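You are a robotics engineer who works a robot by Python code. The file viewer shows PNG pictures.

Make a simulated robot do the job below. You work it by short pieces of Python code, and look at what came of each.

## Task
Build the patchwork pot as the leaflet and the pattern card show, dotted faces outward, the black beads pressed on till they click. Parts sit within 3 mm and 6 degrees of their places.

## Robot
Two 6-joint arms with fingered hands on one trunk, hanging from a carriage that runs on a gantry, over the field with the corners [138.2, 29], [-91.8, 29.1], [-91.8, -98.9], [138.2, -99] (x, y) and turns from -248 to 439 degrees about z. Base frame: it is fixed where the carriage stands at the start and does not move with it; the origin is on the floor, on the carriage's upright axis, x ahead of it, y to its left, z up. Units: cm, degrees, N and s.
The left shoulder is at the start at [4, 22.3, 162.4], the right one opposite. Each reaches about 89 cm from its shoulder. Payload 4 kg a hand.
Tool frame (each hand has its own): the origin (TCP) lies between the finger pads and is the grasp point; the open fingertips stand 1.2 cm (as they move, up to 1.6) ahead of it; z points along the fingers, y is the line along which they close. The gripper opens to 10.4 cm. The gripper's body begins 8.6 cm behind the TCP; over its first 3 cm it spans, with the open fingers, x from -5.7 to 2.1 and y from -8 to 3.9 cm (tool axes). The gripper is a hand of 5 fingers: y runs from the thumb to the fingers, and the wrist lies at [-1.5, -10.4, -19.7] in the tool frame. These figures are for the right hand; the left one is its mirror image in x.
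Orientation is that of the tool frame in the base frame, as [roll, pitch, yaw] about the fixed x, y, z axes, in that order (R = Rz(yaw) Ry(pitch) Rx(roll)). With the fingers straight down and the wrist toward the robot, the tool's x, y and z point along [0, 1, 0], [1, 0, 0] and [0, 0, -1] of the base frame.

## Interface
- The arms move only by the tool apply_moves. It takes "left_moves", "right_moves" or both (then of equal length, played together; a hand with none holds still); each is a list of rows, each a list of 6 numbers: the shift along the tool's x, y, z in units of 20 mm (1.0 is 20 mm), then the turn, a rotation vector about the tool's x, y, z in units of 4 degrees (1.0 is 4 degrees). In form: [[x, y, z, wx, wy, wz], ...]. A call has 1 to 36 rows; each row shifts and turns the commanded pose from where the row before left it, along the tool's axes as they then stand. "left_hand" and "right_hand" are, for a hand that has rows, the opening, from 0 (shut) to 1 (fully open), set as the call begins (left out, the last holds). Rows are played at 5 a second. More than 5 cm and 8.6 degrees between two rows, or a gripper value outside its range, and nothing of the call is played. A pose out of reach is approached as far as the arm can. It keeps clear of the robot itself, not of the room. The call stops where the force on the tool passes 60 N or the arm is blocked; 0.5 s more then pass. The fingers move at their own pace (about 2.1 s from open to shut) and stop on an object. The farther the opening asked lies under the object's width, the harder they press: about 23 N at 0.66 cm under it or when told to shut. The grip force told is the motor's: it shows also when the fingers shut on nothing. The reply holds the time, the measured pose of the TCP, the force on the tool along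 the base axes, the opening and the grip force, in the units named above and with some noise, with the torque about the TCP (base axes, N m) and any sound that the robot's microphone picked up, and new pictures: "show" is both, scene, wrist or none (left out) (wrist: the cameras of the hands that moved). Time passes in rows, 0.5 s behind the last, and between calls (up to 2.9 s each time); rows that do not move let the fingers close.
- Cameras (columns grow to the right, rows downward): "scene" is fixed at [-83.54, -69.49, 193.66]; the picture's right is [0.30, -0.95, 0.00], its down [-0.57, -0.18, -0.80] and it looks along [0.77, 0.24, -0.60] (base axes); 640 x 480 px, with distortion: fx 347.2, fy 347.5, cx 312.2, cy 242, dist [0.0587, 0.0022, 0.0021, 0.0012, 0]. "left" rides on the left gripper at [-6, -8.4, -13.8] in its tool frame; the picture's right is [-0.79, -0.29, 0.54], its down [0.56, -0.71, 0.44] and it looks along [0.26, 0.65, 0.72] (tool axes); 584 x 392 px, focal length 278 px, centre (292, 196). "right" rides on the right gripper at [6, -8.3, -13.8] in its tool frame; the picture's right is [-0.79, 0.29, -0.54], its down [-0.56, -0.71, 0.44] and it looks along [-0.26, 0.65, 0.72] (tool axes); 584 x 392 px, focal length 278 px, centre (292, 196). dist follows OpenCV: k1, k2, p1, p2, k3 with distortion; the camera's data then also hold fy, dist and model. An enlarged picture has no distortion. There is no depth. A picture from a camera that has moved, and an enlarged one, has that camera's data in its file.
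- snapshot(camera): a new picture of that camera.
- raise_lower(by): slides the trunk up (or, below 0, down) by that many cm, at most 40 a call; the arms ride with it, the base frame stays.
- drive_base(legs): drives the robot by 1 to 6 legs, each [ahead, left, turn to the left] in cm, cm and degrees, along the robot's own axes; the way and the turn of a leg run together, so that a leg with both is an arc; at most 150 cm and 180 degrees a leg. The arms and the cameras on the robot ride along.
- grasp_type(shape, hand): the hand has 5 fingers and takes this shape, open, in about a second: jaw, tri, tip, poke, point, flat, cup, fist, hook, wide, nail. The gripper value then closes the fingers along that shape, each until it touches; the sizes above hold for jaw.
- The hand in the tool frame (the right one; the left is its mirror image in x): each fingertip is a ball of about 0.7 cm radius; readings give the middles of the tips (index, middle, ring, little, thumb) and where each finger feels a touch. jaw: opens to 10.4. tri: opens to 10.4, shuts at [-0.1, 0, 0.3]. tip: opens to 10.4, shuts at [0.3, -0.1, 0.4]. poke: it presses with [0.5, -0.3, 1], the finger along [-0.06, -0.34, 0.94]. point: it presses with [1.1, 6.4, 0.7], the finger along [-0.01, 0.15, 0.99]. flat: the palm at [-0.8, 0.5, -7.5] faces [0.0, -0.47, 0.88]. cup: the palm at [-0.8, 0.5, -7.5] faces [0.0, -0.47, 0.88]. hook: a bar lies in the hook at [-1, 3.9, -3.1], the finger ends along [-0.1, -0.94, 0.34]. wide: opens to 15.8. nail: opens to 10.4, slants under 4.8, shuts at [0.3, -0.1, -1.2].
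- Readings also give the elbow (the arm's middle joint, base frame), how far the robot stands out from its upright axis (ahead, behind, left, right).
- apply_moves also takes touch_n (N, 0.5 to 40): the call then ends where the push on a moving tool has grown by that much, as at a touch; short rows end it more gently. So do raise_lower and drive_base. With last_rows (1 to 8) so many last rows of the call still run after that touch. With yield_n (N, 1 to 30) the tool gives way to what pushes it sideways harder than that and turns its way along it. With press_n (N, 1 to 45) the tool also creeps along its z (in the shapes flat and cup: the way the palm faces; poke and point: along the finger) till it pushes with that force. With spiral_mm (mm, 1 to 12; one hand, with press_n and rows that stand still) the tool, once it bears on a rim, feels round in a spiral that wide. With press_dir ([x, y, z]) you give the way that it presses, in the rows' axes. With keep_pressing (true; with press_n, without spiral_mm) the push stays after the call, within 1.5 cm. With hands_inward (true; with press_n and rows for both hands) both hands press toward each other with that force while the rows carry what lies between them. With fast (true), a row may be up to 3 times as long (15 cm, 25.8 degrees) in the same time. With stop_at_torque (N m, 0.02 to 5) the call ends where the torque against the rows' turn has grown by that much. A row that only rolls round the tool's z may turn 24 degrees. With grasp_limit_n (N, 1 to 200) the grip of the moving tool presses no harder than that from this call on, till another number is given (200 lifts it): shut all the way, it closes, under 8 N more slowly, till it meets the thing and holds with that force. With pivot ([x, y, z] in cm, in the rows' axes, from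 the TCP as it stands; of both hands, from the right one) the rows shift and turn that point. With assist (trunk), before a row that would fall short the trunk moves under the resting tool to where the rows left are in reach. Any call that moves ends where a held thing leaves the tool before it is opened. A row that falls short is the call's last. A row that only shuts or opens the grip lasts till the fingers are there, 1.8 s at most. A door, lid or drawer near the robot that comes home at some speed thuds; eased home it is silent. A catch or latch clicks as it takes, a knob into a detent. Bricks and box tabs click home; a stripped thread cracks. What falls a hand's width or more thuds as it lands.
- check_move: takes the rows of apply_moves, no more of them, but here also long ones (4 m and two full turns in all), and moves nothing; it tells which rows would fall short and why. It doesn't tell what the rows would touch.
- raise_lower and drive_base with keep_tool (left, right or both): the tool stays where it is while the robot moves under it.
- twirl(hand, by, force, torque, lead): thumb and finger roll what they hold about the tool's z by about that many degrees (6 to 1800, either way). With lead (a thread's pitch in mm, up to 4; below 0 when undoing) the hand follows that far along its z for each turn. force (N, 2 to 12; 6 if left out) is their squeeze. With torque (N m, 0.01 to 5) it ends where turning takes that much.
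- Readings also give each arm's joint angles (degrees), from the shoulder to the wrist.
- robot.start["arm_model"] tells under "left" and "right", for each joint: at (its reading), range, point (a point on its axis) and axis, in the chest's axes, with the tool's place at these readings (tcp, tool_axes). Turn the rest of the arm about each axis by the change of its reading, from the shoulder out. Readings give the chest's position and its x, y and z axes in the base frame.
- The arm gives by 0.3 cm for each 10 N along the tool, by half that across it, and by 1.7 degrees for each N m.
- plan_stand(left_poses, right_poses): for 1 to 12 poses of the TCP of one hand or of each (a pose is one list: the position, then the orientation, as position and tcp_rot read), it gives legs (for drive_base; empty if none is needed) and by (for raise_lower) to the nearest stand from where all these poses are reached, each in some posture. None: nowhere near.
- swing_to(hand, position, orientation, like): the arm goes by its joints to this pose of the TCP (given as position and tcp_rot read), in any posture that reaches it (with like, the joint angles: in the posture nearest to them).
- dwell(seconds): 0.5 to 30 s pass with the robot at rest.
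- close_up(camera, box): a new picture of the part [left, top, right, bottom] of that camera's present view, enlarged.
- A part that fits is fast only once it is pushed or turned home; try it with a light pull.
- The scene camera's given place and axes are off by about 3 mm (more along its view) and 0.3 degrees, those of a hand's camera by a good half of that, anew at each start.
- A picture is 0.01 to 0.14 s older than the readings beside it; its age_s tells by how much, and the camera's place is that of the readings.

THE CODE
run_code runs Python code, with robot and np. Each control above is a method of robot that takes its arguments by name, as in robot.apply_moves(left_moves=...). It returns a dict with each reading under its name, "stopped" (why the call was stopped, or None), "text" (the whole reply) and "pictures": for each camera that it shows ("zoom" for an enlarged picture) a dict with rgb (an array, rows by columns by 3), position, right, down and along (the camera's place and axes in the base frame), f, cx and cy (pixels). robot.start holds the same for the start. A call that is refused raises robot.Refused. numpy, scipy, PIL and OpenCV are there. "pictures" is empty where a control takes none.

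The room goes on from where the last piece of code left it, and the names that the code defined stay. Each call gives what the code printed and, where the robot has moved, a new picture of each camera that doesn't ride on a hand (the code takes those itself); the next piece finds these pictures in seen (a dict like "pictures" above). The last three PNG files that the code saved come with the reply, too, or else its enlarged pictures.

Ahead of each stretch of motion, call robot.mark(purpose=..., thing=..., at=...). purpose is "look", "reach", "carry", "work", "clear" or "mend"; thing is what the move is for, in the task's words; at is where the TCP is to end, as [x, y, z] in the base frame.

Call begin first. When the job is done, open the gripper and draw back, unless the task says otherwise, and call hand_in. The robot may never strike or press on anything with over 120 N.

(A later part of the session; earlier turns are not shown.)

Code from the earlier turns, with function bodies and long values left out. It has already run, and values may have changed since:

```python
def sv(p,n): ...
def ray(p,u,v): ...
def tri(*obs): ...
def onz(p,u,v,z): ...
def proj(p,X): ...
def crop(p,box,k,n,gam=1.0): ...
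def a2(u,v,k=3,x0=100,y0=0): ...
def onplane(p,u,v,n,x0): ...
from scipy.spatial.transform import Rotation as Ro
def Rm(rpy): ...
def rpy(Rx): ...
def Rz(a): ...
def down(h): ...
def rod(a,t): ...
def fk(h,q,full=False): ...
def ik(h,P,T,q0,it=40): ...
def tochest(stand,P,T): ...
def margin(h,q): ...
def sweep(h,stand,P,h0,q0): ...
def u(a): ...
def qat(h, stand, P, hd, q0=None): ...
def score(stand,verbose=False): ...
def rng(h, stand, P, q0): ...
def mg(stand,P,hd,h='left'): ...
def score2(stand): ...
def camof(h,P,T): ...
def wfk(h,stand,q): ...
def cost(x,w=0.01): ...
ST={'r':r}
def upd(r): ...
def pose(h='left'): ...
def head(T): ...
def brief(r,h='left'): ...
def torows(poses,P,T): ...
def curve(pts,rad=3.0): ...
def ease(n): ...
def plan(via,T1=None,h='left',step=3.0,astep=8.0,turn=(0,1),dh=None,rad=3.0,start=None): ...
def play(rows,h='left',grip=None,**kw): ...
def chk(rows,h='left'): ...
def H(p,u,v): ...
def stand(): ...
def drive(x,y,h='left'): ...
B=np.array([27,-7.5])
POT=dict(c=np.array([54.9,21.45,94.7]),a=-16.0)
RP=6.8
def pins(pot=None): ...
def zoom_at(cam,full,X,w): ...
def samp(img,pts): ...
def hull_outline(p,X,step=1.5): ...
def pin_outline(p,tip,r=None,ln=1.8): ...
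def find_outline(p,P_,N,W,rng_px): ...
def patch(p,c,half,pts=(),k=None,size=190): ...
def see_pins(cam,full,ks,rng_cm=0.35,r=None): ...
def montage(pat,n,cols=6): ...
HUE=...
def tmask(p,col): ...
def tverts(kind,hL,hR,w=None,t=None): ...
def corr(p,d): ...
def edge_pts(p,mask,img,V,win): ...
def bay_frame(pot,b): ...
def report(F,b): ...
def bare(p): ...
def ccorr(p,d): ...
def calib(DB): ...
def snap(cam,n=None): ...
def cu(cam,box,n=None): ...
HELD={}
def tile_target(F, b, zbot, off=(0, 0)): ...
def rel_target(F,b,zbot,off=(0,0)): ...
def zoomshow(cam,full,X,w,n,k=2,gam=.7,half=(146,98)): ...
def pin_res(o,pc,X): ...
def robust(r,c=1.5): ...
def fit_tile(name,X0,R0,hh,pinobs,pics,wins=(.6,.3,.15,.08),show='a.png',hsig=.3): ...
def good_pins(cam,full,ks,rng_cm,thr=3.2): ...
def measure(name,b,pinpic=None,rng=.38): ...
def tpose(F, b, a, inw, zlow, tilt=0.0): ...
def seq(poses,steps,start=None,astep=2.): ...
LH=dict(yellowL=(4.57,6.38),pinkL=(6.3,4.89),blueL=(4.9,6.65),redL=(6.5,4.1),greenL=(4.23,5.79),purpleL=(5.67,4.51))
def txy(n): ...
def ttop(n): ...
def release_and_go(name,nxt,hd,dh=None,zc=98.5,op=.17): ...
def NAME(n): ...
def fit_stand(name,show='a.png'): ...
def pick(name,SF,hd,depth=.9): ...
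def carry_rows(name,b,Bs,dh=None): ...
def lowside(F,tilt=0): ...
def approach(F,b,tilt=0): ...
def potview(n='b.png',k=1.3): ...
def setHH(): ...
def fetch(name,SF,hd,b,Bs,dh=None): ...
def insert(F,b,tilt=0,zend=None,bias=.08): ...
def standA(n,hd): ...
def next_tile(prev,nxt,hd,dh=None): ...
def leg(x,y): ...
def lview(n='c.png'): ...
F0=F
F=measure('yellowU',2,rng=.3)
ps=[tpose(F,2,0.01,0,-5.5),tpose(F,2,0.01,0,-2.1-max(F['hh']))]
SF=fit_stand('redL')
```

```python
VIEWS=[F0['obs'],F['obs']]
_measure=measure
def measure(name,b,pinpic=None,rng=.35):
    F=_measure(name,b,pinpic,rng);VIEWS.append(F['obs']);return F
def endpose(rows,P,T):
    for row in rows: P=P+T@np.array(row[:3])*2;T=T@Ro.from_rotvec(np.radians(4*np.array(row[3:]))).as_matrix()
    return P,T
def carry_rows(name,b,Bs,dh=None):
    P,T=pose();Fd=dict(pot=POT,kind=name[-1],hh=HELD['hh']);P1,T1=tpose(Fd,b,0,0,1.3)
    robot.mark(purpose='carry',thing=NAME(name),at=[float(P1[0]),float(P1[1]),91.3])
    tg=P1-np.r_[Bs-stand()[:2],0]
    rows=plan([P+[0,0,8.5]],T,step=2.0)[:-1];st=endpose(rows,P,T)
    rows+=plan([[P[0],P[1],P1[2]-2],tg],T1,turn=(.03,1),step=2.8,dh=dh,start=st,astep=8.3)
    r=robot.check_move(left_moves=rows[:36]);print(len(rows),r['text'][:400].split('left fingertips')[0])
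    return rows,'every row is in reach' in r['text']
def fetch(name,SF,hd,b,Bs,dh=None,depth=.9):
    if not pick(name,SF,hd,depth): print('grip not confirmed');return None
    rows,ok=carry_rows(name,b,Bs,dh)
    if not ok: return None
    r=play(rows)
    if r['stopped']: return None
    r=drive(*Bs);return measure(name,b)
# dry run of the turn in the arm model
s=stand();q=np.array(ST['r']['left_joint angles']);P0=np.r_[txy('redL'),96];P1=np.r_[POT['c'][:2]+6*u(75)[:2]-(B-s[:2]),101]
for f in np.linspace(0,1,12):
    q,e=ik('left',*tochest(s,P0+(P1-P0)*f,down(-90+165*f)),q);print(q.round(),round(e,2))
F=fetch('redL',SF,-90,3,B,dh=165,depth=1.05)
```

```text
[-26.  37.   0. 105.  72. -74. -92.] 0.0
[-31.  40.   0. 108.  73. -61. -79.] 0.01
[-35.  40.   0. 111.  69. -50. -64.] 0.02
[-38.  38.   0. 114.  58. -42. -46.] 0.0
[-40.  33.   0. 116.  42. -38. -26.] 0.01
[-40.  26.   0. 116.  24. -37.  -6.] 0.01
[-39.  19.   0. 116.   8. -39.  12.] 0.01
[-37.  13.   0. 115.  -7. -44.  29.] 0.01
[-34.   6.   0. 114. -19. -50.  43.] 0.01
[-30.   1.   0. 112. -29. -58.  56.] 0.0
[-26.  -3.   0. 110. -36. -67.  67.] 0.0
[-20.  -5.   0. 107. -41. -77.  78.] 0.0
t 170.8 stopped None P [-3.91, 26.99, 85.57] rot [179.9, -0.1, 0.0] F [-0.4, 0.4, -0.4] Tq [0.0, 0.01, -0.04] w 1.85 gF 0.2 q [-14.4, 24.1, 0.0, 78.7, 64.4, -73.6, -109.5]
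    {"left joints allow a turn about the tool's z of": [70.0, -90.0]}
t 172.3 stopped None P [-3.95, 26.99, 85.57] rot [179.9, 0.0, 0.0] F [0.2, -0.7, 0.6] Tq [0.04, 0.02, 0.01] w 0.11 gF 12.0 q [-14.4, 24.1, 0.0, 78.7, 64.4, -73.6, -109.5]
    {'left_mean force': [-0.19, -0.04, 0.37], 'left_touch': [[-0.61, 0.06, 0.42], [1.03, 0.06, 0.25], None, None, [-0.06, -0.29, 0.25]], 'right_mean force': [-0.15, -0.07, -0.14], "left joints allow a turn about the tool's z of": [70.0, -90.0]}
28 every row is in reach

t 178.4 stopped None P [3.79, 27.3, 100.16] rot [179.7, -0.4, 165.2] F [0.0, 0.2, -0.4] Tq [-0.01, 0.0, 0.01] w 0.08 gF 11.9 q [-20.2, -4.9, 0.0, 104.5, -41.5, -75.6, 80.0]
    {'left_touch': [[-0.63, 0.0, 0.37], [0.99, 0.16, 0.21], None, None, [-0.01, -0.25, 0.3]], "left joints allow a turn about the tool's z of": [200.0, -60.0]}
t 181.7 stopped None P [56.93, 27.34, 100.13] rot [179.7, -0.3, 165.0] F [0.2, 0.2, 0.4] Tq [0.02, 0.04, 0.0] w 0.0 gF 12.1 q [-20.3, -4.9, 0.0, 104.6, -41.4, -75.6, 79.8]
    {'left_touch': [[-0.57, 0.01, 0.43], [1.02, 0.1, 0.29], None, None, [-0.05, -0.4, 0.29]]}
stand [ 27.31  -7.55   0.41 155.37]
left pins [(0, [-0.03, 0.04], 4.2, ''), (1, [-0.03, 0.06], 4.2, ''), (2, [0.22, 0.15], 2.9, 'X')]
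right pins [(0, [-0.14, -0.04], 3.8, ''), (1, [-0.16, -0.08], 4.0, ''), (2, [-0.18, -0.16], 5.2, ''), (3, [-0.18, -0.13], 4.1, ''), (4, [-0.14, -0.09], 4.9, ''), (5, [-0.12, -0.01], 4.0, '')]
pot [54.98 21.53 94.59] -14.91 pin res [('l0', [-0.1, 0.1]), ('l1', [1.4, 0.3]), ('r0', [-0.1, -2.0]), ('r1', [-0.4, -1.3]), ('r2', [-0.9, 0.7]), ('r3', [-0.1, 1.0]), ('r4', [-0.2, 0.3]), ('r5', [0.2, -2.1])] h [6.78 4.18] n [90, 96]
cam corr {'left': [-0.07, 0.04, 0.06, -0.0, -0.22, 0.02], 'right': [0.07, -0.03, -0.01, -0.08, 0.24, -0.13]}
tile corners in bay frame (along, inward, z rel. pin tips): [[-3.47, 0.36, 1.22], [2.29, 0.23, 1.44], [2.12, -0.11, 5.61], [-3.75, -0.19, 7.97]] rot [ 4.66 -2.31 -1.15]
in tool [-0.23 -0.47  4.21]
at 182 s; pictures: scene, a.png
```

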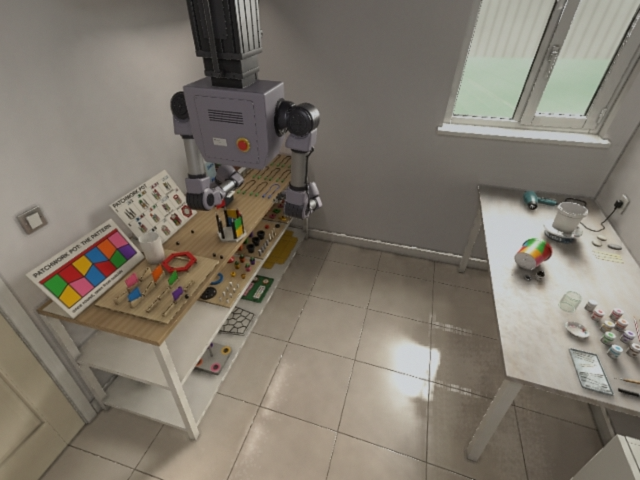

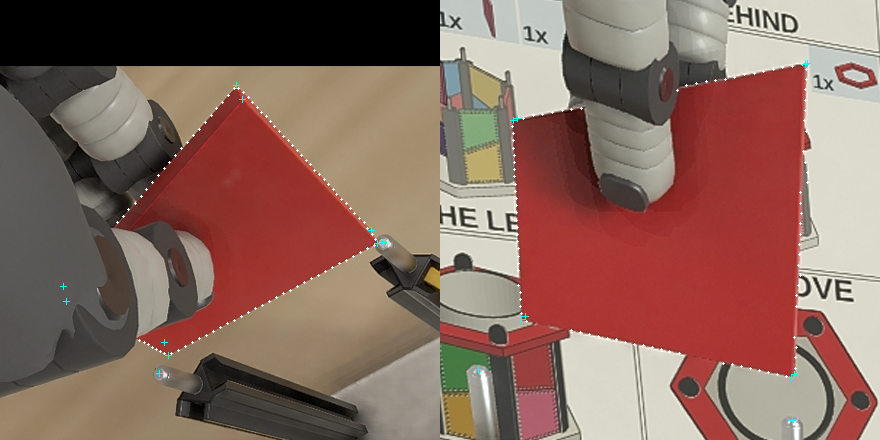

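```python
r=approach(F,3,-4);F=measure('redL',3)
```

```text
t 184.2 stopped None P [56.37, 27.39, 97.53] rot [175.2, -1.9, 165.9] F [0.4, -1.1, 0.3] Tq [-0.01, -0.03, 0.0] w 0.0 gF 11.9 q [-20.2, -6.4, 0.0, 96.9, -49.5, -71.3, 86.6]
    {'left_touch': [[-0.55, 0.03, 0.39], [1.06, 0.05, 0.3], None, None, [-0.03, -0.34, 0.29]], "left joints allow a turn about the tool's z of": [200.0, -70.0]}
left pins [(0, [0.02, -0.02], 3.6, ''), (1, [-0.02, -0.03], 3.9, ''), (2, [0.22, 0.13], 3.2, 'X')]
right pins [(0, [-0.11, 0.05], 3.8, ''), (1, [-0.16, -0.12], 4.2, ''), (2, [-0.16, -0.14], 4.4, ''), (3, [-0.13, -0.1], 4.1, ''), (4, [-0.11, -0.07], 5.0, ''), (5, [-0.09, 0.12], 3.9, 'X')]
pot [54.98 21.55 94.62] -14.79 pin res [('l0', [-0.0, 0.0]), ('l1', [0.3, 0.0]), ('r0', [-1.3, -3.1]), ('r1', [1.8, -0.0]), ('r2', [-0.2, 0.8]), ('r3', [-1.1, 0.4]), ('r4', [0.6, -0.0])] h [6.72 4.19] n [88, 89]
cam corr {'left': [-0.06, 0.05, -0.06, -0.01, -0.12, 0.01], 'right': [0.06, -0.04, -0.0, -0.04, 0.11, -0.1]}
tile corners in bay frame (along, inward, z rel. pin tips): [[-2.79, 0.11, -1.49], [2.96, 0.1, -1.11], [2.69, 0.08, 3.07], [-3.24, 0.07, 5.22]] rot [ 0.35 -3.8  -0.06]
in tool [-0.2  -0.5   4.18]
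at 184 s; pictures: scene, a.png
```

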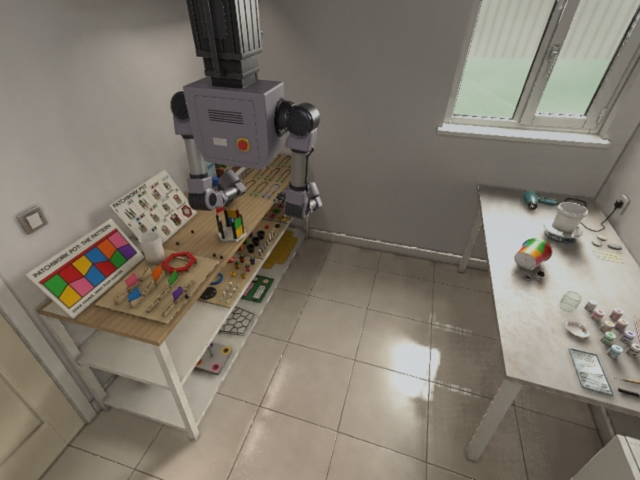

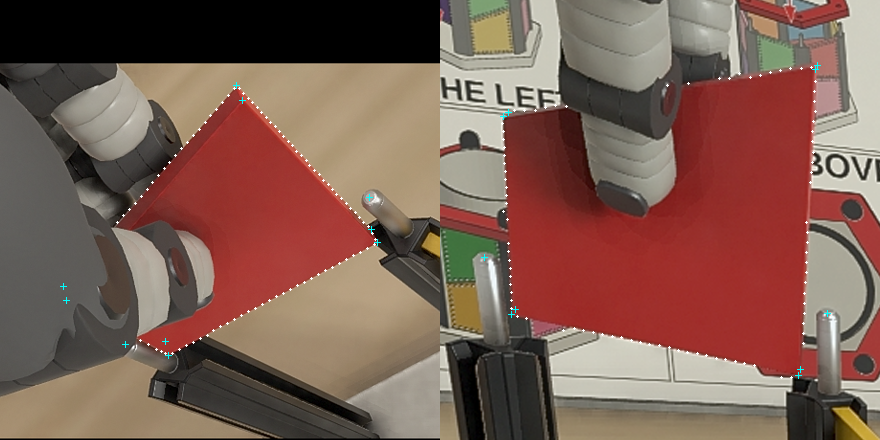

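```python
def insert(F,b,tilt=0,zend=None,bias=.05):
    s,dz=lowside(F,tilt);kind=F['kind']
    if kind=='U':
        zend=-2.07-max(F['hh'])
        ps=[tpose(F,b,-s*.08,0,-2.2),tpose(F,b,s*bias,0,min(-2.5,-1.5-dz)),tpose(F,b,s*bias,0,-2.1-dz),tpose(F,b,0,0,-2.7-dz),tpose(F,b,0,0,zend)];st=[.35,.4,.35,.5,.5]
    else:
        pe=tpose(F,b,0,0,-8);zend=-8+(91.35-pe[0][2])
        ps=[tpose(F,b,-s*.08,0,-2.03,tilt),tpose(F,b,s*bias,0,-2.1,tilt),tpose(F,b,s*bias*.7,0,-2.55,tilt*.3),tpose(F,b,0,0,-3.3,0),tpose(F,b,0,0,zend,0)];st=[.3,.2,.25,.4,.5]
    r=play(seq(ps,st,astep=1.5),touch_n=3.3);print('target z',ps[-1][0][2].round(2));return r
r=insert(F,3,-4);lview();LH['redL']=tuple(F['hh']);HT=11.0;setHH()
```

```text
t 187.3 stopped stopped in row 13 (left hand): the force on the tool changed by as much as was asked; the commanded pose now lies on the row's line, as far along as the tool got P [56.08, 27.72, 94.66] rot [174.7, 1.7, 165.9] F [-0.1, -2.0, -0.2] Tq [0.01, -0.01, 0.0] w 0.0 gF 11.9 q [-21.1, -5.0, 0.0, 91.2, -50.7, -64.6, 94.5]
    {'left_touch': [[-0.62, -0.02, 0.44], [1.0, 0.0, 0.29], None, None, [0.03, -0.35, 0.38]], "left joints allow a turn about the tool's z of": [220.0, -90.0], 'stopped in row 13 (left hand)': "the force on the tool changed by as much as was asked; the commanded pose now lies on the row's line, as far along as the tool got"}
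target z 91.35
at 187 s; pictures: scene, c.png
```

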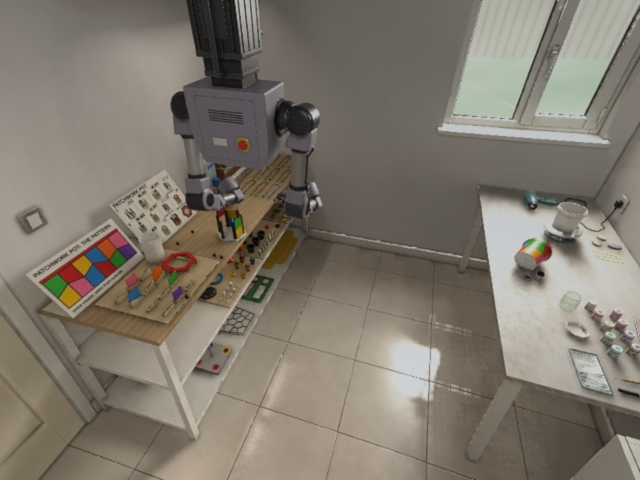

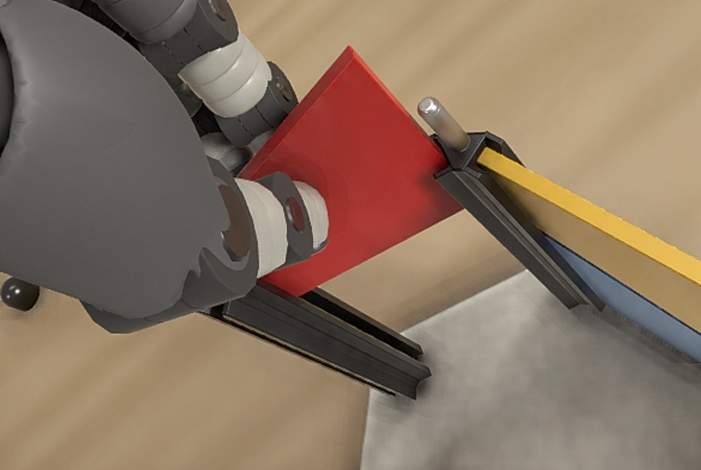

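```python
F0=F;F=measure('redL',3)
```

```text
left pins [(0, [0.06, 0.03], 3.5, ''), (1, [0.03, 0.01], 3.7, ''), (2, [0.31, 0.03], 1.0, 'X')]
right pins [(0, [-0.08, 0.02], 3.6, ''), (1, [-0.29, -0.06], 4.4, ''), (2, [-0.12, -0.1], 4.5, ''), (3, [-0.11, -0.06], 4.2, ''), (4, [-0.1, -0.04], 5.1, ''), (5, [-0.1, 0.05], 4.0, '')]
pot [54.96 21.53 94.61] -14.82 pin res [('l0', [-0.0, -0.0]), ('l1', [0.2, 0.2]), ('r0', [-1.1, -1.1]), ('r1', [16.2, 0.2]), ('r2', [0.5, 0.7]), ('r3', [-0.6, 0.2]), ('r4', [-0.1, 0.1]), ('r5', [0.6, -1.8])] h [6.74 4.22] n [79, 64]
cam corr {'left': [-0.03, 0.04, -0.05, -0.01, -0.04, 0.01], 'right': [0.03, -0.03, 0.02, -0.09, -0.01, -0.06]}
tile corners in bay frame (along, inward, z rel. pin tips): [[-2.91, 0.18, -4.25], [2.86, 0.16, -4.19], [2.82, -0.02, 0.02], [-2.98, -0.11, 2.48]] rot [ 2.48 -0.6  -0.21]
in tool [-0.39 -0.88  4.23]
at 187 s; pictures: a.png
```

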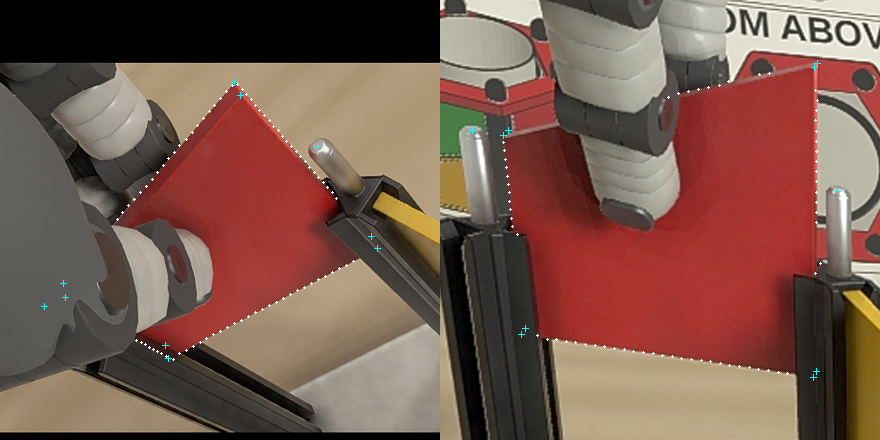

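```python
P,T=pose();O,Rb=bay_frame(F['pot'],3)
P1=P+Rb@[.04,.18,-.2];P2=P1.copy();P2[2]=91.35
r=play(seq([(P1,T),(P2,T)],[.2,.5]),touch_n=3.5);lview()
```

```text
t 189.6 stopped None P [56.06, 27.46, 91.29] rot [174.9, 1.8, 166.0] F [0.3, -0.4, 0.4] Tq [0.03, -0.03, 0.01] w 0.0 gF 11.9 q [-19.5, -4.3, 0.0, 83.5, -52.3, -60.6, 100.1]
    {'left_touch': [[-0.68, 0.08, 0.37], [1.03, 0.03, 0.34], None, None, [0.01, -0.47, 0.36]], "left joints allow a turn about the tool's z of": [240.0, -90.0]}
at 190 s; pictures: scene, c.png
```

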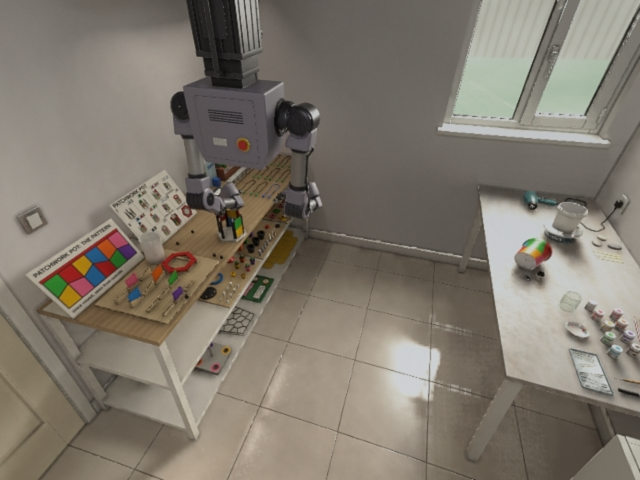

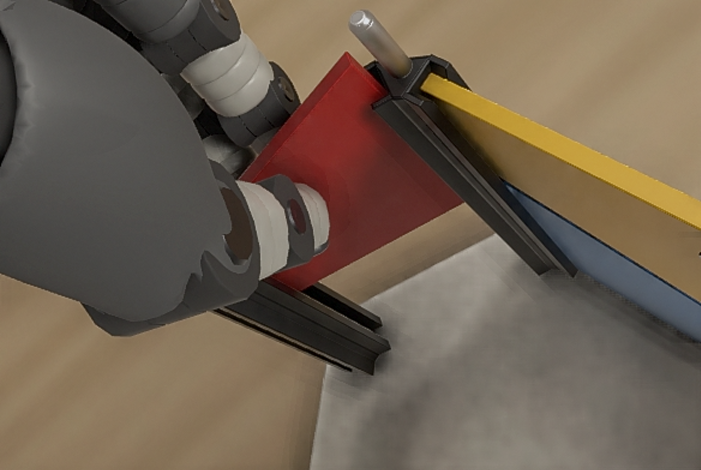

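```python
def bay_frame(pot,b):
    nb=pot['a']-90+60*b;return pot['c']+(RP*np.cos(np.pi/6)+0.015)*u(nb),Rz(nb+90)
SF=next_tile('redL','blueU',-90,dh=-90-head(pose()[1]))
```

```text
t 191.3 stopped None P [56.09, 27.48, 91.42] rot [174.9, 1.9, 166.0] F [0.6, -1.7, 4.5] Tq [0.05, 0.1, -0.01] w 1.73 gF 0.1 q [-19.5, -4.4, 0.0, 83.9, -52.2, -60.9, 99.8]
    {'left_mean force': [-0.16, -0.12, 1.18], 'left_touch': [None, None, [2.84, 0.34, -3.11], None, None], 'right_mean force': [-0.01, 0.04, 0.18], "left joints allow a turn about the tool's z of": [240.0, -90.0]}
[None, None, [2.84, 0.34, -3.11], None, None] None
27 every row is in reach

t 197.1 stopped None P [49.28, 33.54, 98.5] rot [180.0, -0.3, 0.3] F [0.5, -0.9, -0.9] Tq [0.04, 0.03, 0.03] w 1.73 gF 0.1 q [-28.7, 50.6, 0.0, 102.3, 86.2, -67.6, -95.2]
    {"left joints allow a turn about the tool's z of": [50.0, -230.0]}
t 200.3 stopped None P [-4.94, 35.0, 98.48] rot [-179.9, -0.1, -0.2] F [0.3, 0.2, 0.0] Tq [0.01, 0.01, 0.0] w 1.73 gF 0.0 q [-28.8, 50.6, 0.0, 102.3, 86.1, -67.6, -95.0]
stand [-27.32  -5.7   -0.09 155.42]
blueU top middle [-4.14 35.01 88.23] yaw 0.06 dx [-0.1  -0.12  0.07  0.06  0.03] n [49, 60]
at 200 s; pictures: scene, c.png, b.png, a.png
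```

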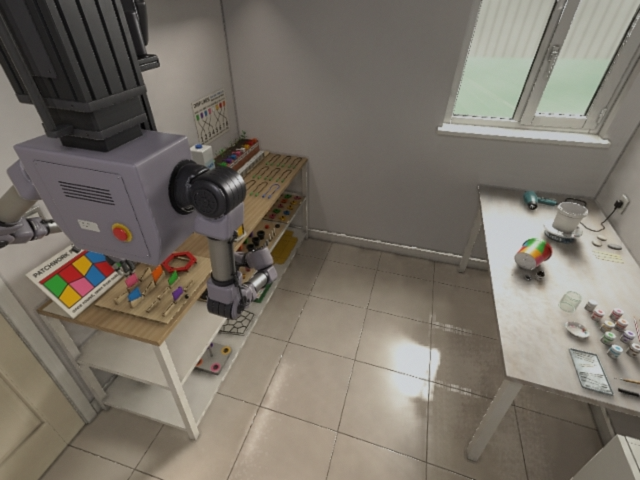

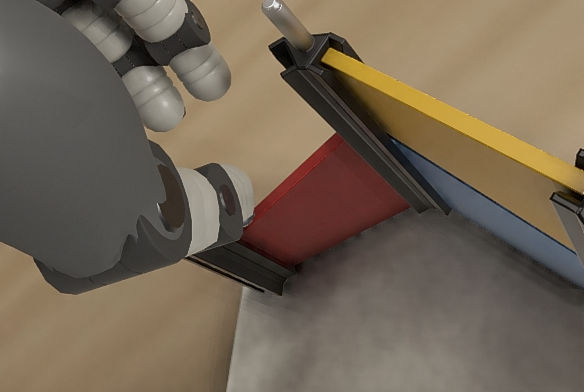

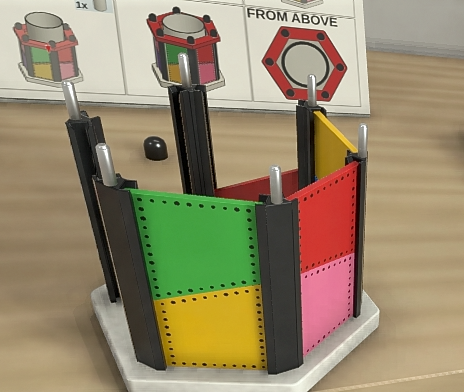

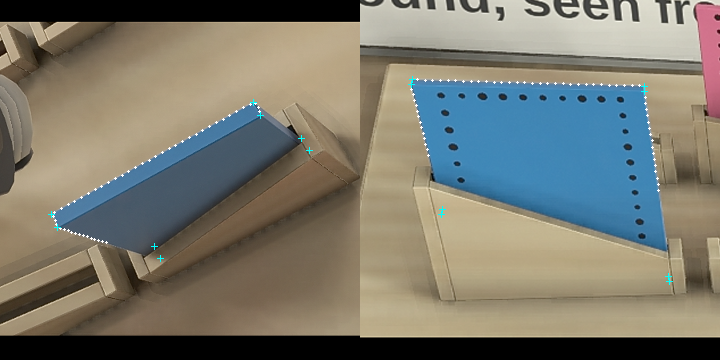

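```python
def release(name):
    P,T=pose();robot.mark(purpose='clear',thing=name,at=[float(P[0]),float(P[1]),97.0])
    r=play([[0]*6]+torows([(P+[0,0,.35],T)],P,T),grip=.17);print(r.get('left_touch'),r.get('sound'))
    crop(zoom_at('left',snap('left'),pose()[0]-[0,0,6],260),[0,0,584,392],1,'c.png',.8)
def next_tile(prev,nxt,hd,dh=None):
    release(NAME(prev))
    P,T=pose();A=standA(nxt,hd);zc=98.5;tg=np.r_[txy(nxt),zc]+np.r_[stand()[:2]-A,0]
    robot.mark(purpose='reach',thing=NAME(nxt),at=[*map(float,txy(nxt)),float(ttop(nxt)-.9)])
    if dh is None: dh=(hd-head(T)+180)%360-180
    P1=np.r_[P[:2],96.8];rows=plan([P1],T,step=2.0)[:-1]
    rows+=plan([[P[0],P[1],zc+.2],tg],down(hd),rad=2.0,step=2.6,dh=dh,start=endpose(rows,P,T),turn=(.04,1),astep=8.3)
    c=robot.check_move(left_moves=rows[:36]);print(len(rows),c['text'][:400].split('left fingertips')[0])
    if 'every row is in reach' not in c['text']: return None
    r=play(rows)
    if r['stopped']: return None
    potview('b.png',1.0);r=drive(*A);return fit_stand(nxt)
F=fetch('blueU',SF,-90,3,B,dh=165,depth=.85)
```

```text
t 202.9 stopped None P [-4.15, 34.65, 87.45] rot [-179.9, -0.1, -0.2] F [-0.5, 0.3, -0.6] Tq [-0.02, 0.02, 0.05] w 1.73 gF 0.0 q [-12.3, 31.6, 0.0, 74.4, 72.4, -75.1, -112.6]
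    {"left joints allow a turn about the tool's z of": [70.0, -90.0]}
t 204.6 stopped None P [-4.18, 34.64, 87.44] rot [-179.9, 0.0, -0.2] F [-0.2, 0.6, -0.4] Tq [0.01, -0.01, 0.01] w 0.0 gF 12.0 q [-12.3, 31.6, 0.0, 74.4, 72.4, -75.1, -112.6]
    {'left_mean force': [-0.18, 0.17, 0.03], 'left_touch': [[-0.6, 0.11, 0.47], [0.98, 0.2, 0.31], None, None, [-0.01, -0.26, 0.33]], 'right_mean force': [0.09, 0.11, 0.2], "left joints allow a turn about the tool's z of": [70.0, -90.0]}
28 every row is in reach

t 210.7 stopped None P [2.16, 29.54, 101.95] rot [-179.9, -0.2, 165.1] F [0.6, -0.1, -0.4] Tq [0.0, -0.02, 0.03] w 0.0 gF 12.0 q [-20.7, -3.7, 0.0, 108.6, -39.5, -79.0, 78.3]
    {'left_touch': [[-0.6, 0.07, 0.41], [0.95, 0.09, 0.32], None, None, [0.0, -0.33, 0.33]], "left joints allow a turn about the tool's z of": [200.0, -50.0]}
t 214.0 stopped None P [55.81, 27.92, 101.94] rot [-179.9, -0.1, 165.2] F [0.2, -0.8, -0.7] Tq [0.02, -0.01, 0.0] w 0.0 gF 11.5 q [-20.7, -3.7, 0.0, 108.6, -39.5, -78.7, 78.3]
    {'left_touch': [[-0.62, 0.08, 0.36], [1.04, 0.06, 0.24], None, None, [-0.03, -0.36, 0.34]]}
stand [ 26.2   -7.48   0.09 155.42]
left pins [(0, [-0.06, 0.2], 3.7, ''), (1, [-0.06, 0.07], 4.0, ''), (2, [0.18, 0.14], 3.2, 'X')]
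right pins [(0, [-0.04, -0.17], 3.6, ''), (1, [0.03, -0.13], 4.3, ''), (2, [-0.0, -0.23], 4.4, ''), (3, [0.0, -0.18], 4.3, ''), (4, [-0.02, -0.18], 4.7, ''), (5, [-0.02, -0.08], 4.7, '')]
pot [54.95 21.58 94.61] -15.07 pin res [('l0', [-0.1, -11.1]), ('l1', [0.8, 0.7]), ('r0', [1.8, -0.6]), ('r1', [-3.1, -1.4]), ('r2', [-0.3, 0.8]), ('r3', [-0.3, 0.4]), ('r4', [-0.0, 0.6]), ('r5', [-0.7, -2.1])] h [4.2  6.79] n [87, 108]
cam corr {'left': [0.02, 0.06, -0.03, 0.01, -0.23, 0.11], 'right': [-0.03, -0.07, -0.02, -0.13, 0.26, -0.14]}
tile corners in bay frame (along, inward, z rel. pin tips): [[-2.12, 0.12, 3.8], [3.7, 0.16, 1.33], [3.55, -0.5, 8.09], [-2.22, -0.29, 7.98]] rot [ 5.61 -1.21 -2.03]
in tool [-0.15 -0.05 -0.71]
at 214 s; pictures: scene, a.png
```

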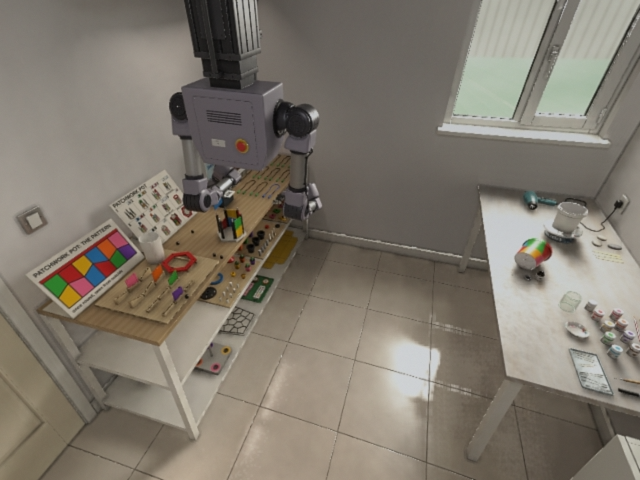

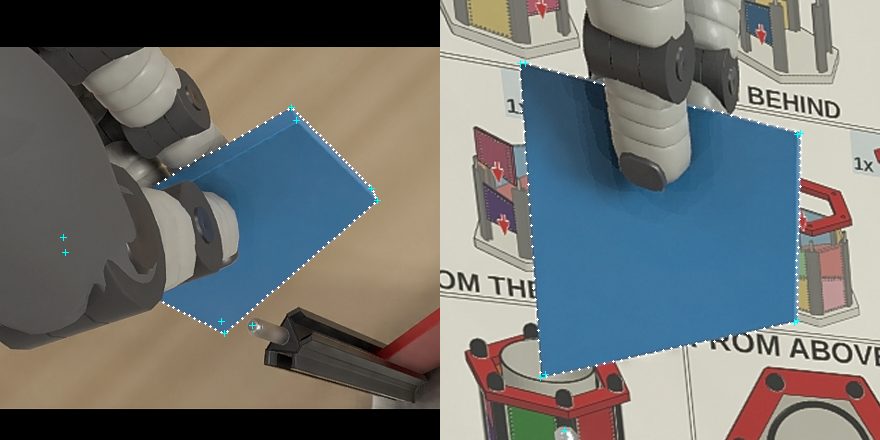

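```python
r=approach(F,3);F=measure('blueU',3,'b.png',rng=.25)
```

```text
t 215.7 stopped None P [56.45, 27.38, 99.24] rot [174.6, 1.2, 167.2] F [0.2, 0.3, 0.3] Tq [0.01, 0.03, -0.02] w 0.0 gF 12.4 q [-20.1, -6.5, 0.0, 99.6, -49.5, -71.9, 87.7]
    {'left_touch': [[-0.64, 0.12, 0.37], [0.98, 0.08, 0.3], None, None, [0.01, -0.29, 0.32]], "left joints allow a turn about the tool's z of": [210.0, -70.0]}
left pins [(0, [0.07, 0.25], 3.8, 'X'), (1, [-0.01, 0.22], 3.7, ''), (2, [-0.08, 0.24], 3.3, 'X')]
right pins [(0, [0.03, -0.07], 3.7, ''), (1, [0.03, -0.1], 4.3, ''), (2, [-0.01, -0.2], 4.8, ''), (3, [0.02, -0.13], 4.2, ''), (4, [0.03, -0.14], 4.7, ''), (5, [0.04, -0.04], 4.7, '')]
pot [54.91 21.49 94.62] -14.97 pin res [('l1', [0.9, 0.0]), ('r0', [-0.6, -1.3]), ('r1', [-1.2, -0.8]), ('r2', [0.8, 1.3]), ('r3', [-1.0, 0.8]), ('r4', [-0.3, 1.2]), ('r5', [0.6, -1.4])] h [4.17 6.76] n [87, 103]
cam corr {'left': [0.03, 0.1, -0.03, 0.01, -0.23, 0.02], 'right': [-0.03, -0.09, -0.03, -0.12, 0.2, -0.02]}
tile corners in bay frame (along, inward, z rel. pin tips): [[-2.99, 0.06, 1.15], [2.78, 0.04, -1.44], [2.78, 0.03, 5.32], [-2.99, 0.05, 5.32]] rot [ 0.13  0.03 -0.23]
in tool [-0.14 -0.16 -0.71]
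at 216 s; pictures: scene, a.png, b.png
```

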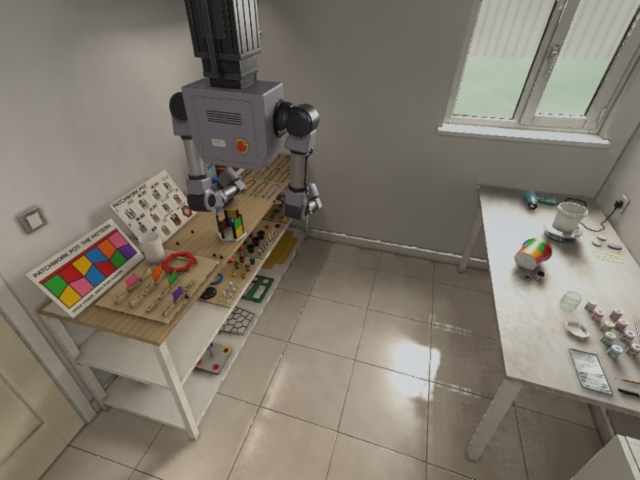

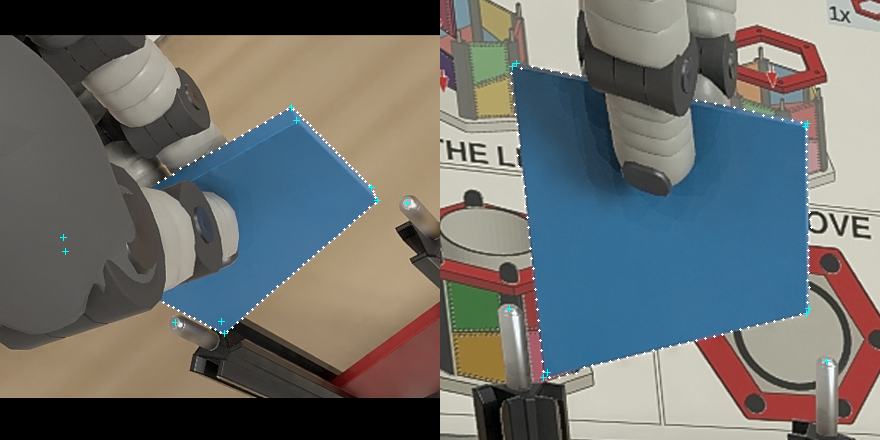

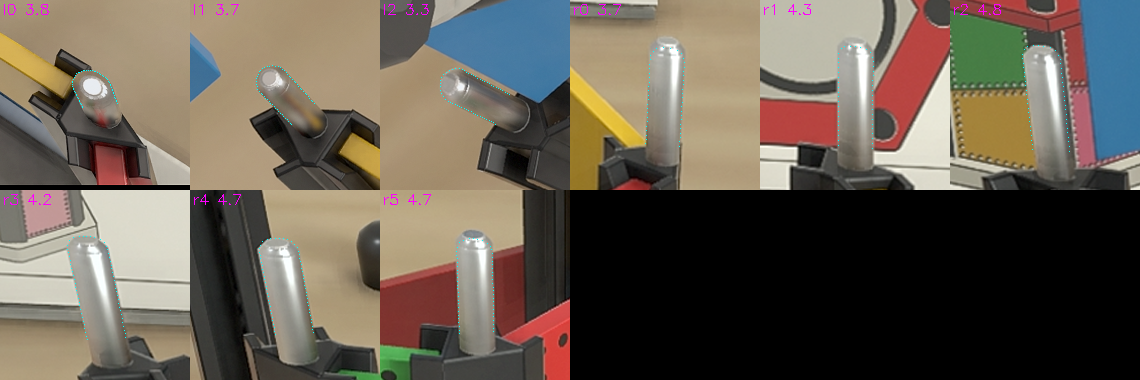

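```python
r=insert(F,3);lview()
```

```text
t 218.6 stopped stopped in row 12 (left hand): the force on the tool changed by as much as was asked; the commanded pose now lies on the row's line, as far along as the tool got P [56.3, 27.32, 96.04] rot [174.5, 1.3, 167.2] F [-0.6, 0.6, 1.1] Tq [-0.02, -0.01, 0.02] w 0.0 gF 11.9 q [-19.4, -5.5, 0.0, 93.1, -50.1, -68.2, 92.7]
    {'left_touch': [[-0.66, 0.03, 0.42], [1.01, 0.05, 0.26], None, None, [-0.07, -0.3, 0.36]], "left joints allow a turn about the tool's z of": [220.0, -80.0], 'stopped in row 12 (left hand)': "the force on the tool changed by as much as was asked; the commanded pose now lies on the row's line, as far along as the tool got"}
target z 91.85
at 219 s; pictures: scene, c.png
```

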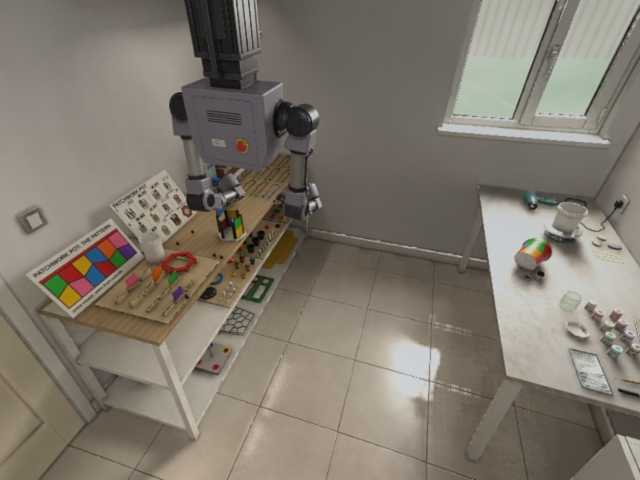

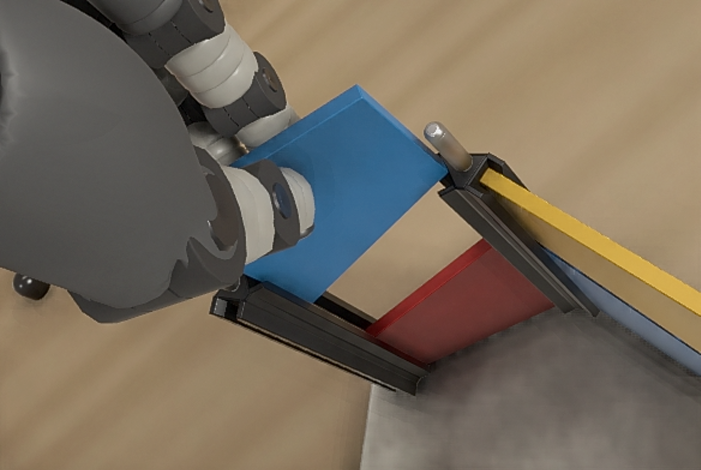

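```python
F0=F;F=measure('blueU',3)
O,Rb=bay_frame(F['pot'],3)
pa=zoomshow('right',snap('right'),O+Rb@[-3,0,-1.5],40,'b.png',1.2);pb=zoomshow('left',snap('left'),O+Rb@[-3,0,-2],60,'c.png',1.2)
```

```text
left pins [(0, [-0.03, -0.09], 3.7, ''), (1, [-0.06, -0.12], 3.7, ''), (2, [-0.35, -0.0], 1.7, 'X')]
right pins [(0, [0.04, -0.04], 3.6, ''), (1, [0.07, -0.13], 4.8, ''), (2, [0.08, -0.21], 4.9, ''), (3, [0.07, -0.17], 4.3, ''), (4, [0.07, -0.17], 4.7, ''), (5, [0.05, 0.02], 4.7, '')]
pot [54.97 21.57 94.63] -15.07 pin res [('l0', [-0.0, -0.1]), ('l1', [0.8, 0.4]), ('r0', [-0.2, -2.1]), ('r1', [-0.5, -0.6]), ('r2', [-1.1, 0.9]), ('r3', [0.4, 0.5]), ('r4', [-0.4, 0.6]), ('r5', [0.2, -3.7])] h [4.18 6.77] n [88, 93]
cam corr {'left': [0.0, 0.02, -0.12, -0.04, -0.12, 0.03], 'right': [-0.01, -0.03, -0.02, -0.1, 0.07, -0.04]}
tile corners in bay frame (along, inward, z rel. pin tips): [[-3.01, -0.04, -1.77], [2.63, 0.07, -4.64], [2.96, -0.04, 2.13], [-2.8, -0.11, 2.41]] rot [0.94 2.84 0.69]
in tool [-0.15  0.15 -0.85]
at 219 s; pictures: a.png, b.png, c.png
```

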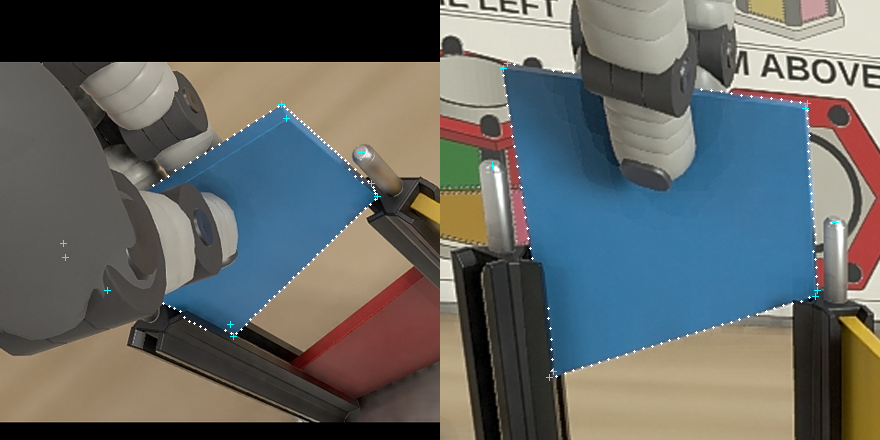

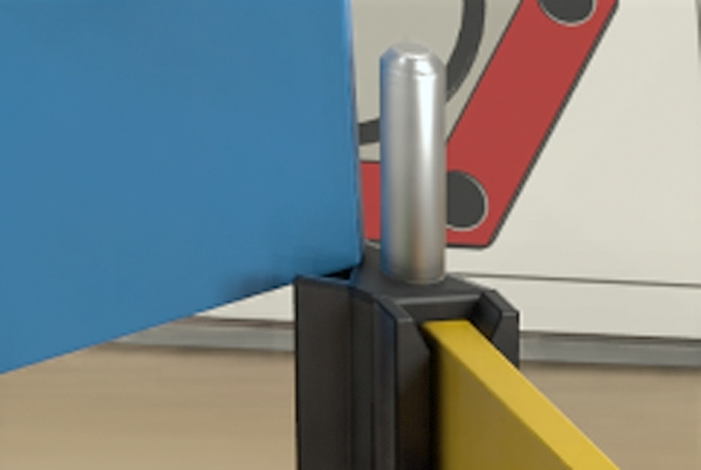

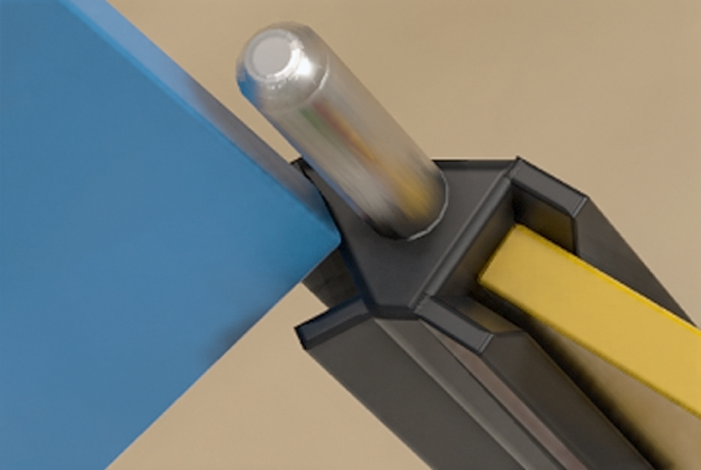

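```python
F['hh']=HELD['hh']=F0['hh']
ps=[tpose(F,3,-.03,0,-4.6,2.8),tpose(F,3,.03,0,-4.85,.8),tpose(F,3,.02,0,-5.3,0),tpose(F,3,0,0,-2.07-max(F['hh']))]
r=play(seq(ps,[.12,.2,.3,.5],astep=1.2),touch_n=3.3);print(ps[-1][0]);lview()
```

```text
t 221.8 stopped None P [56.31, 27.41, 91.72] rot [173.4, -1.7, 166.8] F [-0.4, -0.3, 0.5] Tq [0.01, 0.01, 0.02] w 0.0 gF 11.6 q [-16.1, -5.2, 0.0, 81.3, -54.0, -65.2, 98.3]
    {'left_touch': [[-0.59, 0.14, 0.37], [1.0, 0.08, 0.25], None, None, [-0.03, -0.29, 0.31]], "left joints allow a turn about the tool's z of": [250.0, -90.0]}
[56.32 27.25 91.71]
at 222 s; pictures: scene, c.png
```

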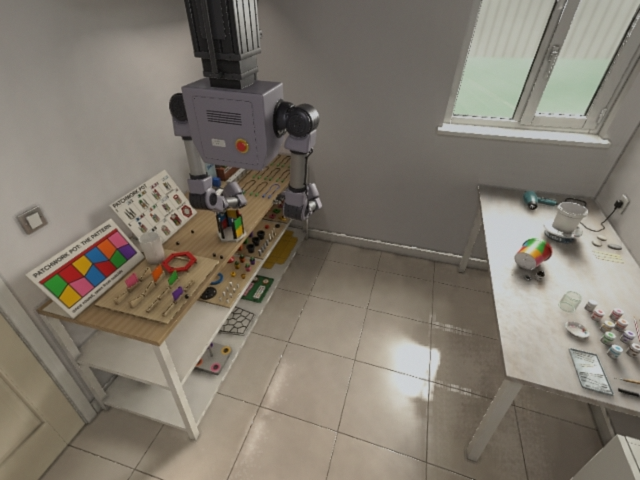

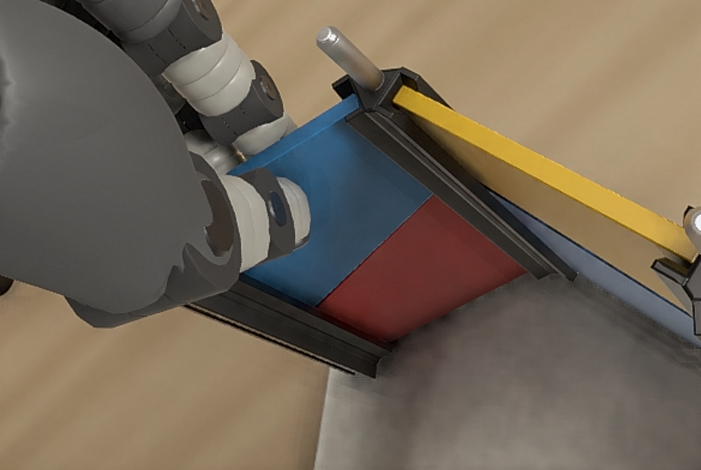

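```python
SF=next_tile('blueU','greenL',90)
```

```text
t 223.7 stopped None P [56.44, 27.33, 92.08] rot [173.4, -1.6, 166.8] F [0.0, 0.2, -0.2] Tq [-0.01, 0.01, -0.01] w 1.79 gF 0.0 q [-16.3, -5.2, 0.0, 82.0, -53.8, -65.4, 97.8]
    {"left joints allow a turn about the tool's z of": [250.0, -90.0]}
None None
10 every row is in reach

t 226.2 stopped None P [48.01, 32.38, 98.54] rot [179.8, -0.1, 179.9] F [0.8, 0.3, 0.3] Tq [0.02, 0.02, -0.01] w 1.79 gF 0.0 q [-29.4, 4.2, 0.0, 107.3, -34.0, -81.1, 98.2]
    {"left joints allow a turn about the tool's z of": [230.0, -50.0]}
t 228.8 stopped None P [10.62, 27.38, 98.61] rot [179.9, -0.2, -179.9] F [0.7, -0.2, -0.1] Tq [-0.01, 0.04, 0.02] w 1.79 gF 0.0 q [-29.4, 4.1, 0.0, 107.2, -34.0, -81.1, 98.1]
stand [-11.02 -12.54   0.26 155.42]
greenL top middle [10.71 27.19 86.44] yaw 0.01 dx [-0.09 -0.14  0.08  0.01  0.03] n [51, 57]
at 229 s; pictures: scene, c.png, b.png, a.png
```

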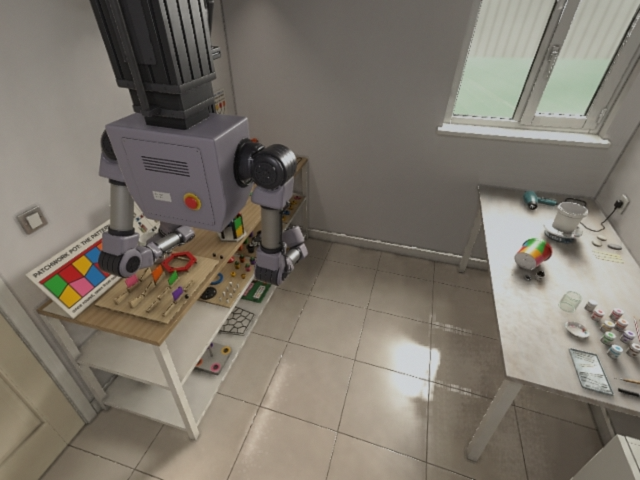

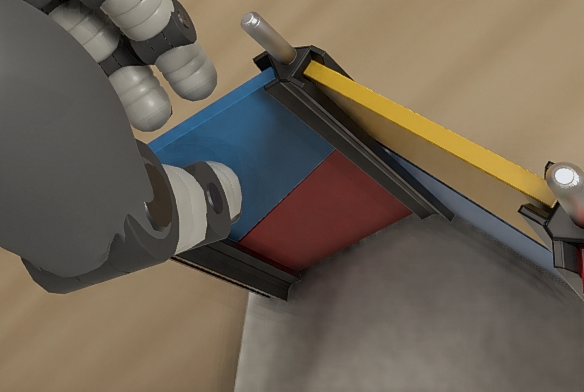

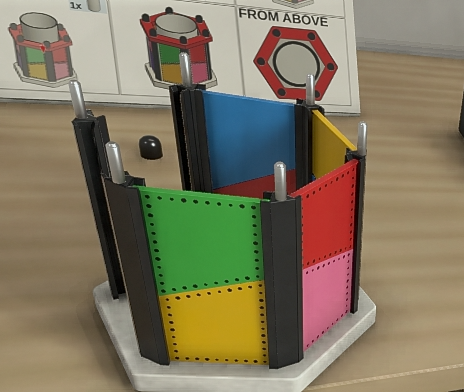

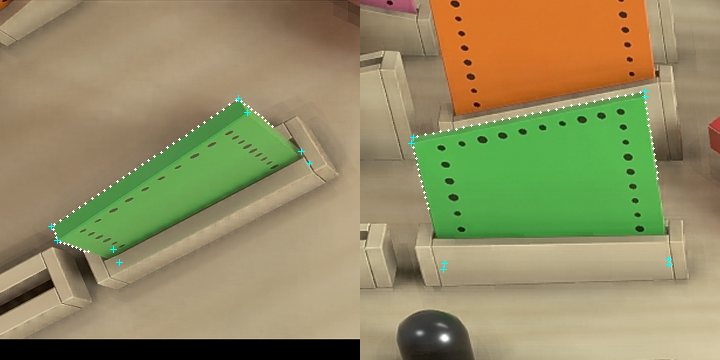

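```python
F=fetch('greenL',SF,90,4,B,dh=-135,depth=.95)
```

```text
t 231.1 stopped None P [10.58, 27.44, 85.44] rot [179.9, -0.2, -179.9] F [0.6, -0.8, -0.5] Tq [-0.01, -0.02, 0.01] w 1.79 gF 0.1 q [-20.6, 3.1, 0.0, 74.9, -39.8, -61.8, 112.6]
    {"left joints allow a turn about the tool's z of": [70.0, -80.0]}
t 232.8 stopped None P [10.58, 27.43, 85.4] rot [179.9, -0.2, -180.0] F [0.6, 0.5, 0.8] Tq [-0.02, -0.02, -0.02] w 0.16 gF 12.2 q [-20.6, 3.0, 0.0, 74.8, -39.9, -61.7, 112.6]
    {'left_mean force': [-0.14, 0.12, 0.15], 'left_touch': [[-0.59, 0.2, 0.3], [0.97, 0.21, 0.3], None, None, [-0.04, -0.2, 0.3]], 'right_mean force': [0.06, -0.09, 0.14], "left joints allow a turn about the tool's z of": [70.0, -80.0]}
24 every row is in reach

t 238.0 stopped None P [12.83, 20.61, 99.99] rot [179.8, -0.5, 45.1] F [0.1, 1.0, 0.8] Tq [0.03, -0.01, -0.01] w 0.11 gF 12.1 q [-41.1, 38.4, 0.0, 120.1, 52.1, -42.0, -39.2]
    {'left_touch': [[-0.66, 0.2, 0.28], [0.95, 0.21, 0.27], None, None, [-0.06, -0.18, 0.32]], "left joints allow a turn about the tool's z of": [90.0, -180.0]}
t 240.7 stopped None P [51.1, 25.91, 99.94] rot [179.6, -0.6, 45.3] F [-0.4, 0.2, 0.7] Tq [0.02, -0.02, 0.03] w 0.11 gF 11.8 q [-41.0, 38.5, 0.0, 119.9, 52.6, -42.2, -39.8]
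    {'left_touch': [[-0.59, 0.21, 0.25], [1.02, 0.17, 0.24], None, None, [-0.07, -0.19, 0.31]]}
stand [ 27.31  -7.41   0.7  155.39]
left pins [(0, [-0.36, 0.29], 2.0, 'X'), (1, [-0.32, -0.28], 0.6, 'X'), (2, [-0.04, -0.07], 4.4, ''), (3, [0.0, -0.05], 4.4, ''), (4, [-0.02, -0.06], 5.0, ''), (5, [-0.01, -0.06], 3.6, '')]
right pins [(0, [-0.04, -0.07], 3.9, ''), (1, [-0.09, -0.18], 4.1, ''), (2, [-0.07, -0.22], 5.3, ''), (3, [-0.09, -0.2], 4.1, ''), (4, [-0.07, -0.15], 5.0, ''), (5, [-0.06, -0.17], 5.5, '')]
pot [54.96 21.53 94.63] -15.09 pin res [('l2', [-0.4, 1.0]), ('l3', [-0.4, -3.4]), ('l4', [0.8, -0.1]), ('l5', [-0.3, -0.3]), ('r0', [-0.5, -1.7]), ('r1', [3.2, 0.0]), ('r2', [-0.4, 0.8]), ('r3', [0.3, 0.9]), ('r4', [-0.4, 0.2]), ('r5', [0.1, 0.8])] h [4.14 5.81] n [87, 92]
cam corr {'left': [-0.04, 0.04, -0.06, -0.06, -0.03, -0.01], 'right': [0.04, -0.03, -0.07, -0.13, 0.06, -0.02]}
tile corners in bay frame (along, inward, z rel. pin tips): [[-3.18, -0.25, 1.41], [2.59, -0.03, 1.39], [2.59, 0.3, 7.2], [-3.18, -0.02, 5.53]] rot [-3.21  0.05  2.19]
in tool [-0.1  -0.24  3.91]
at 241 s; pictures: scene, a.png
```

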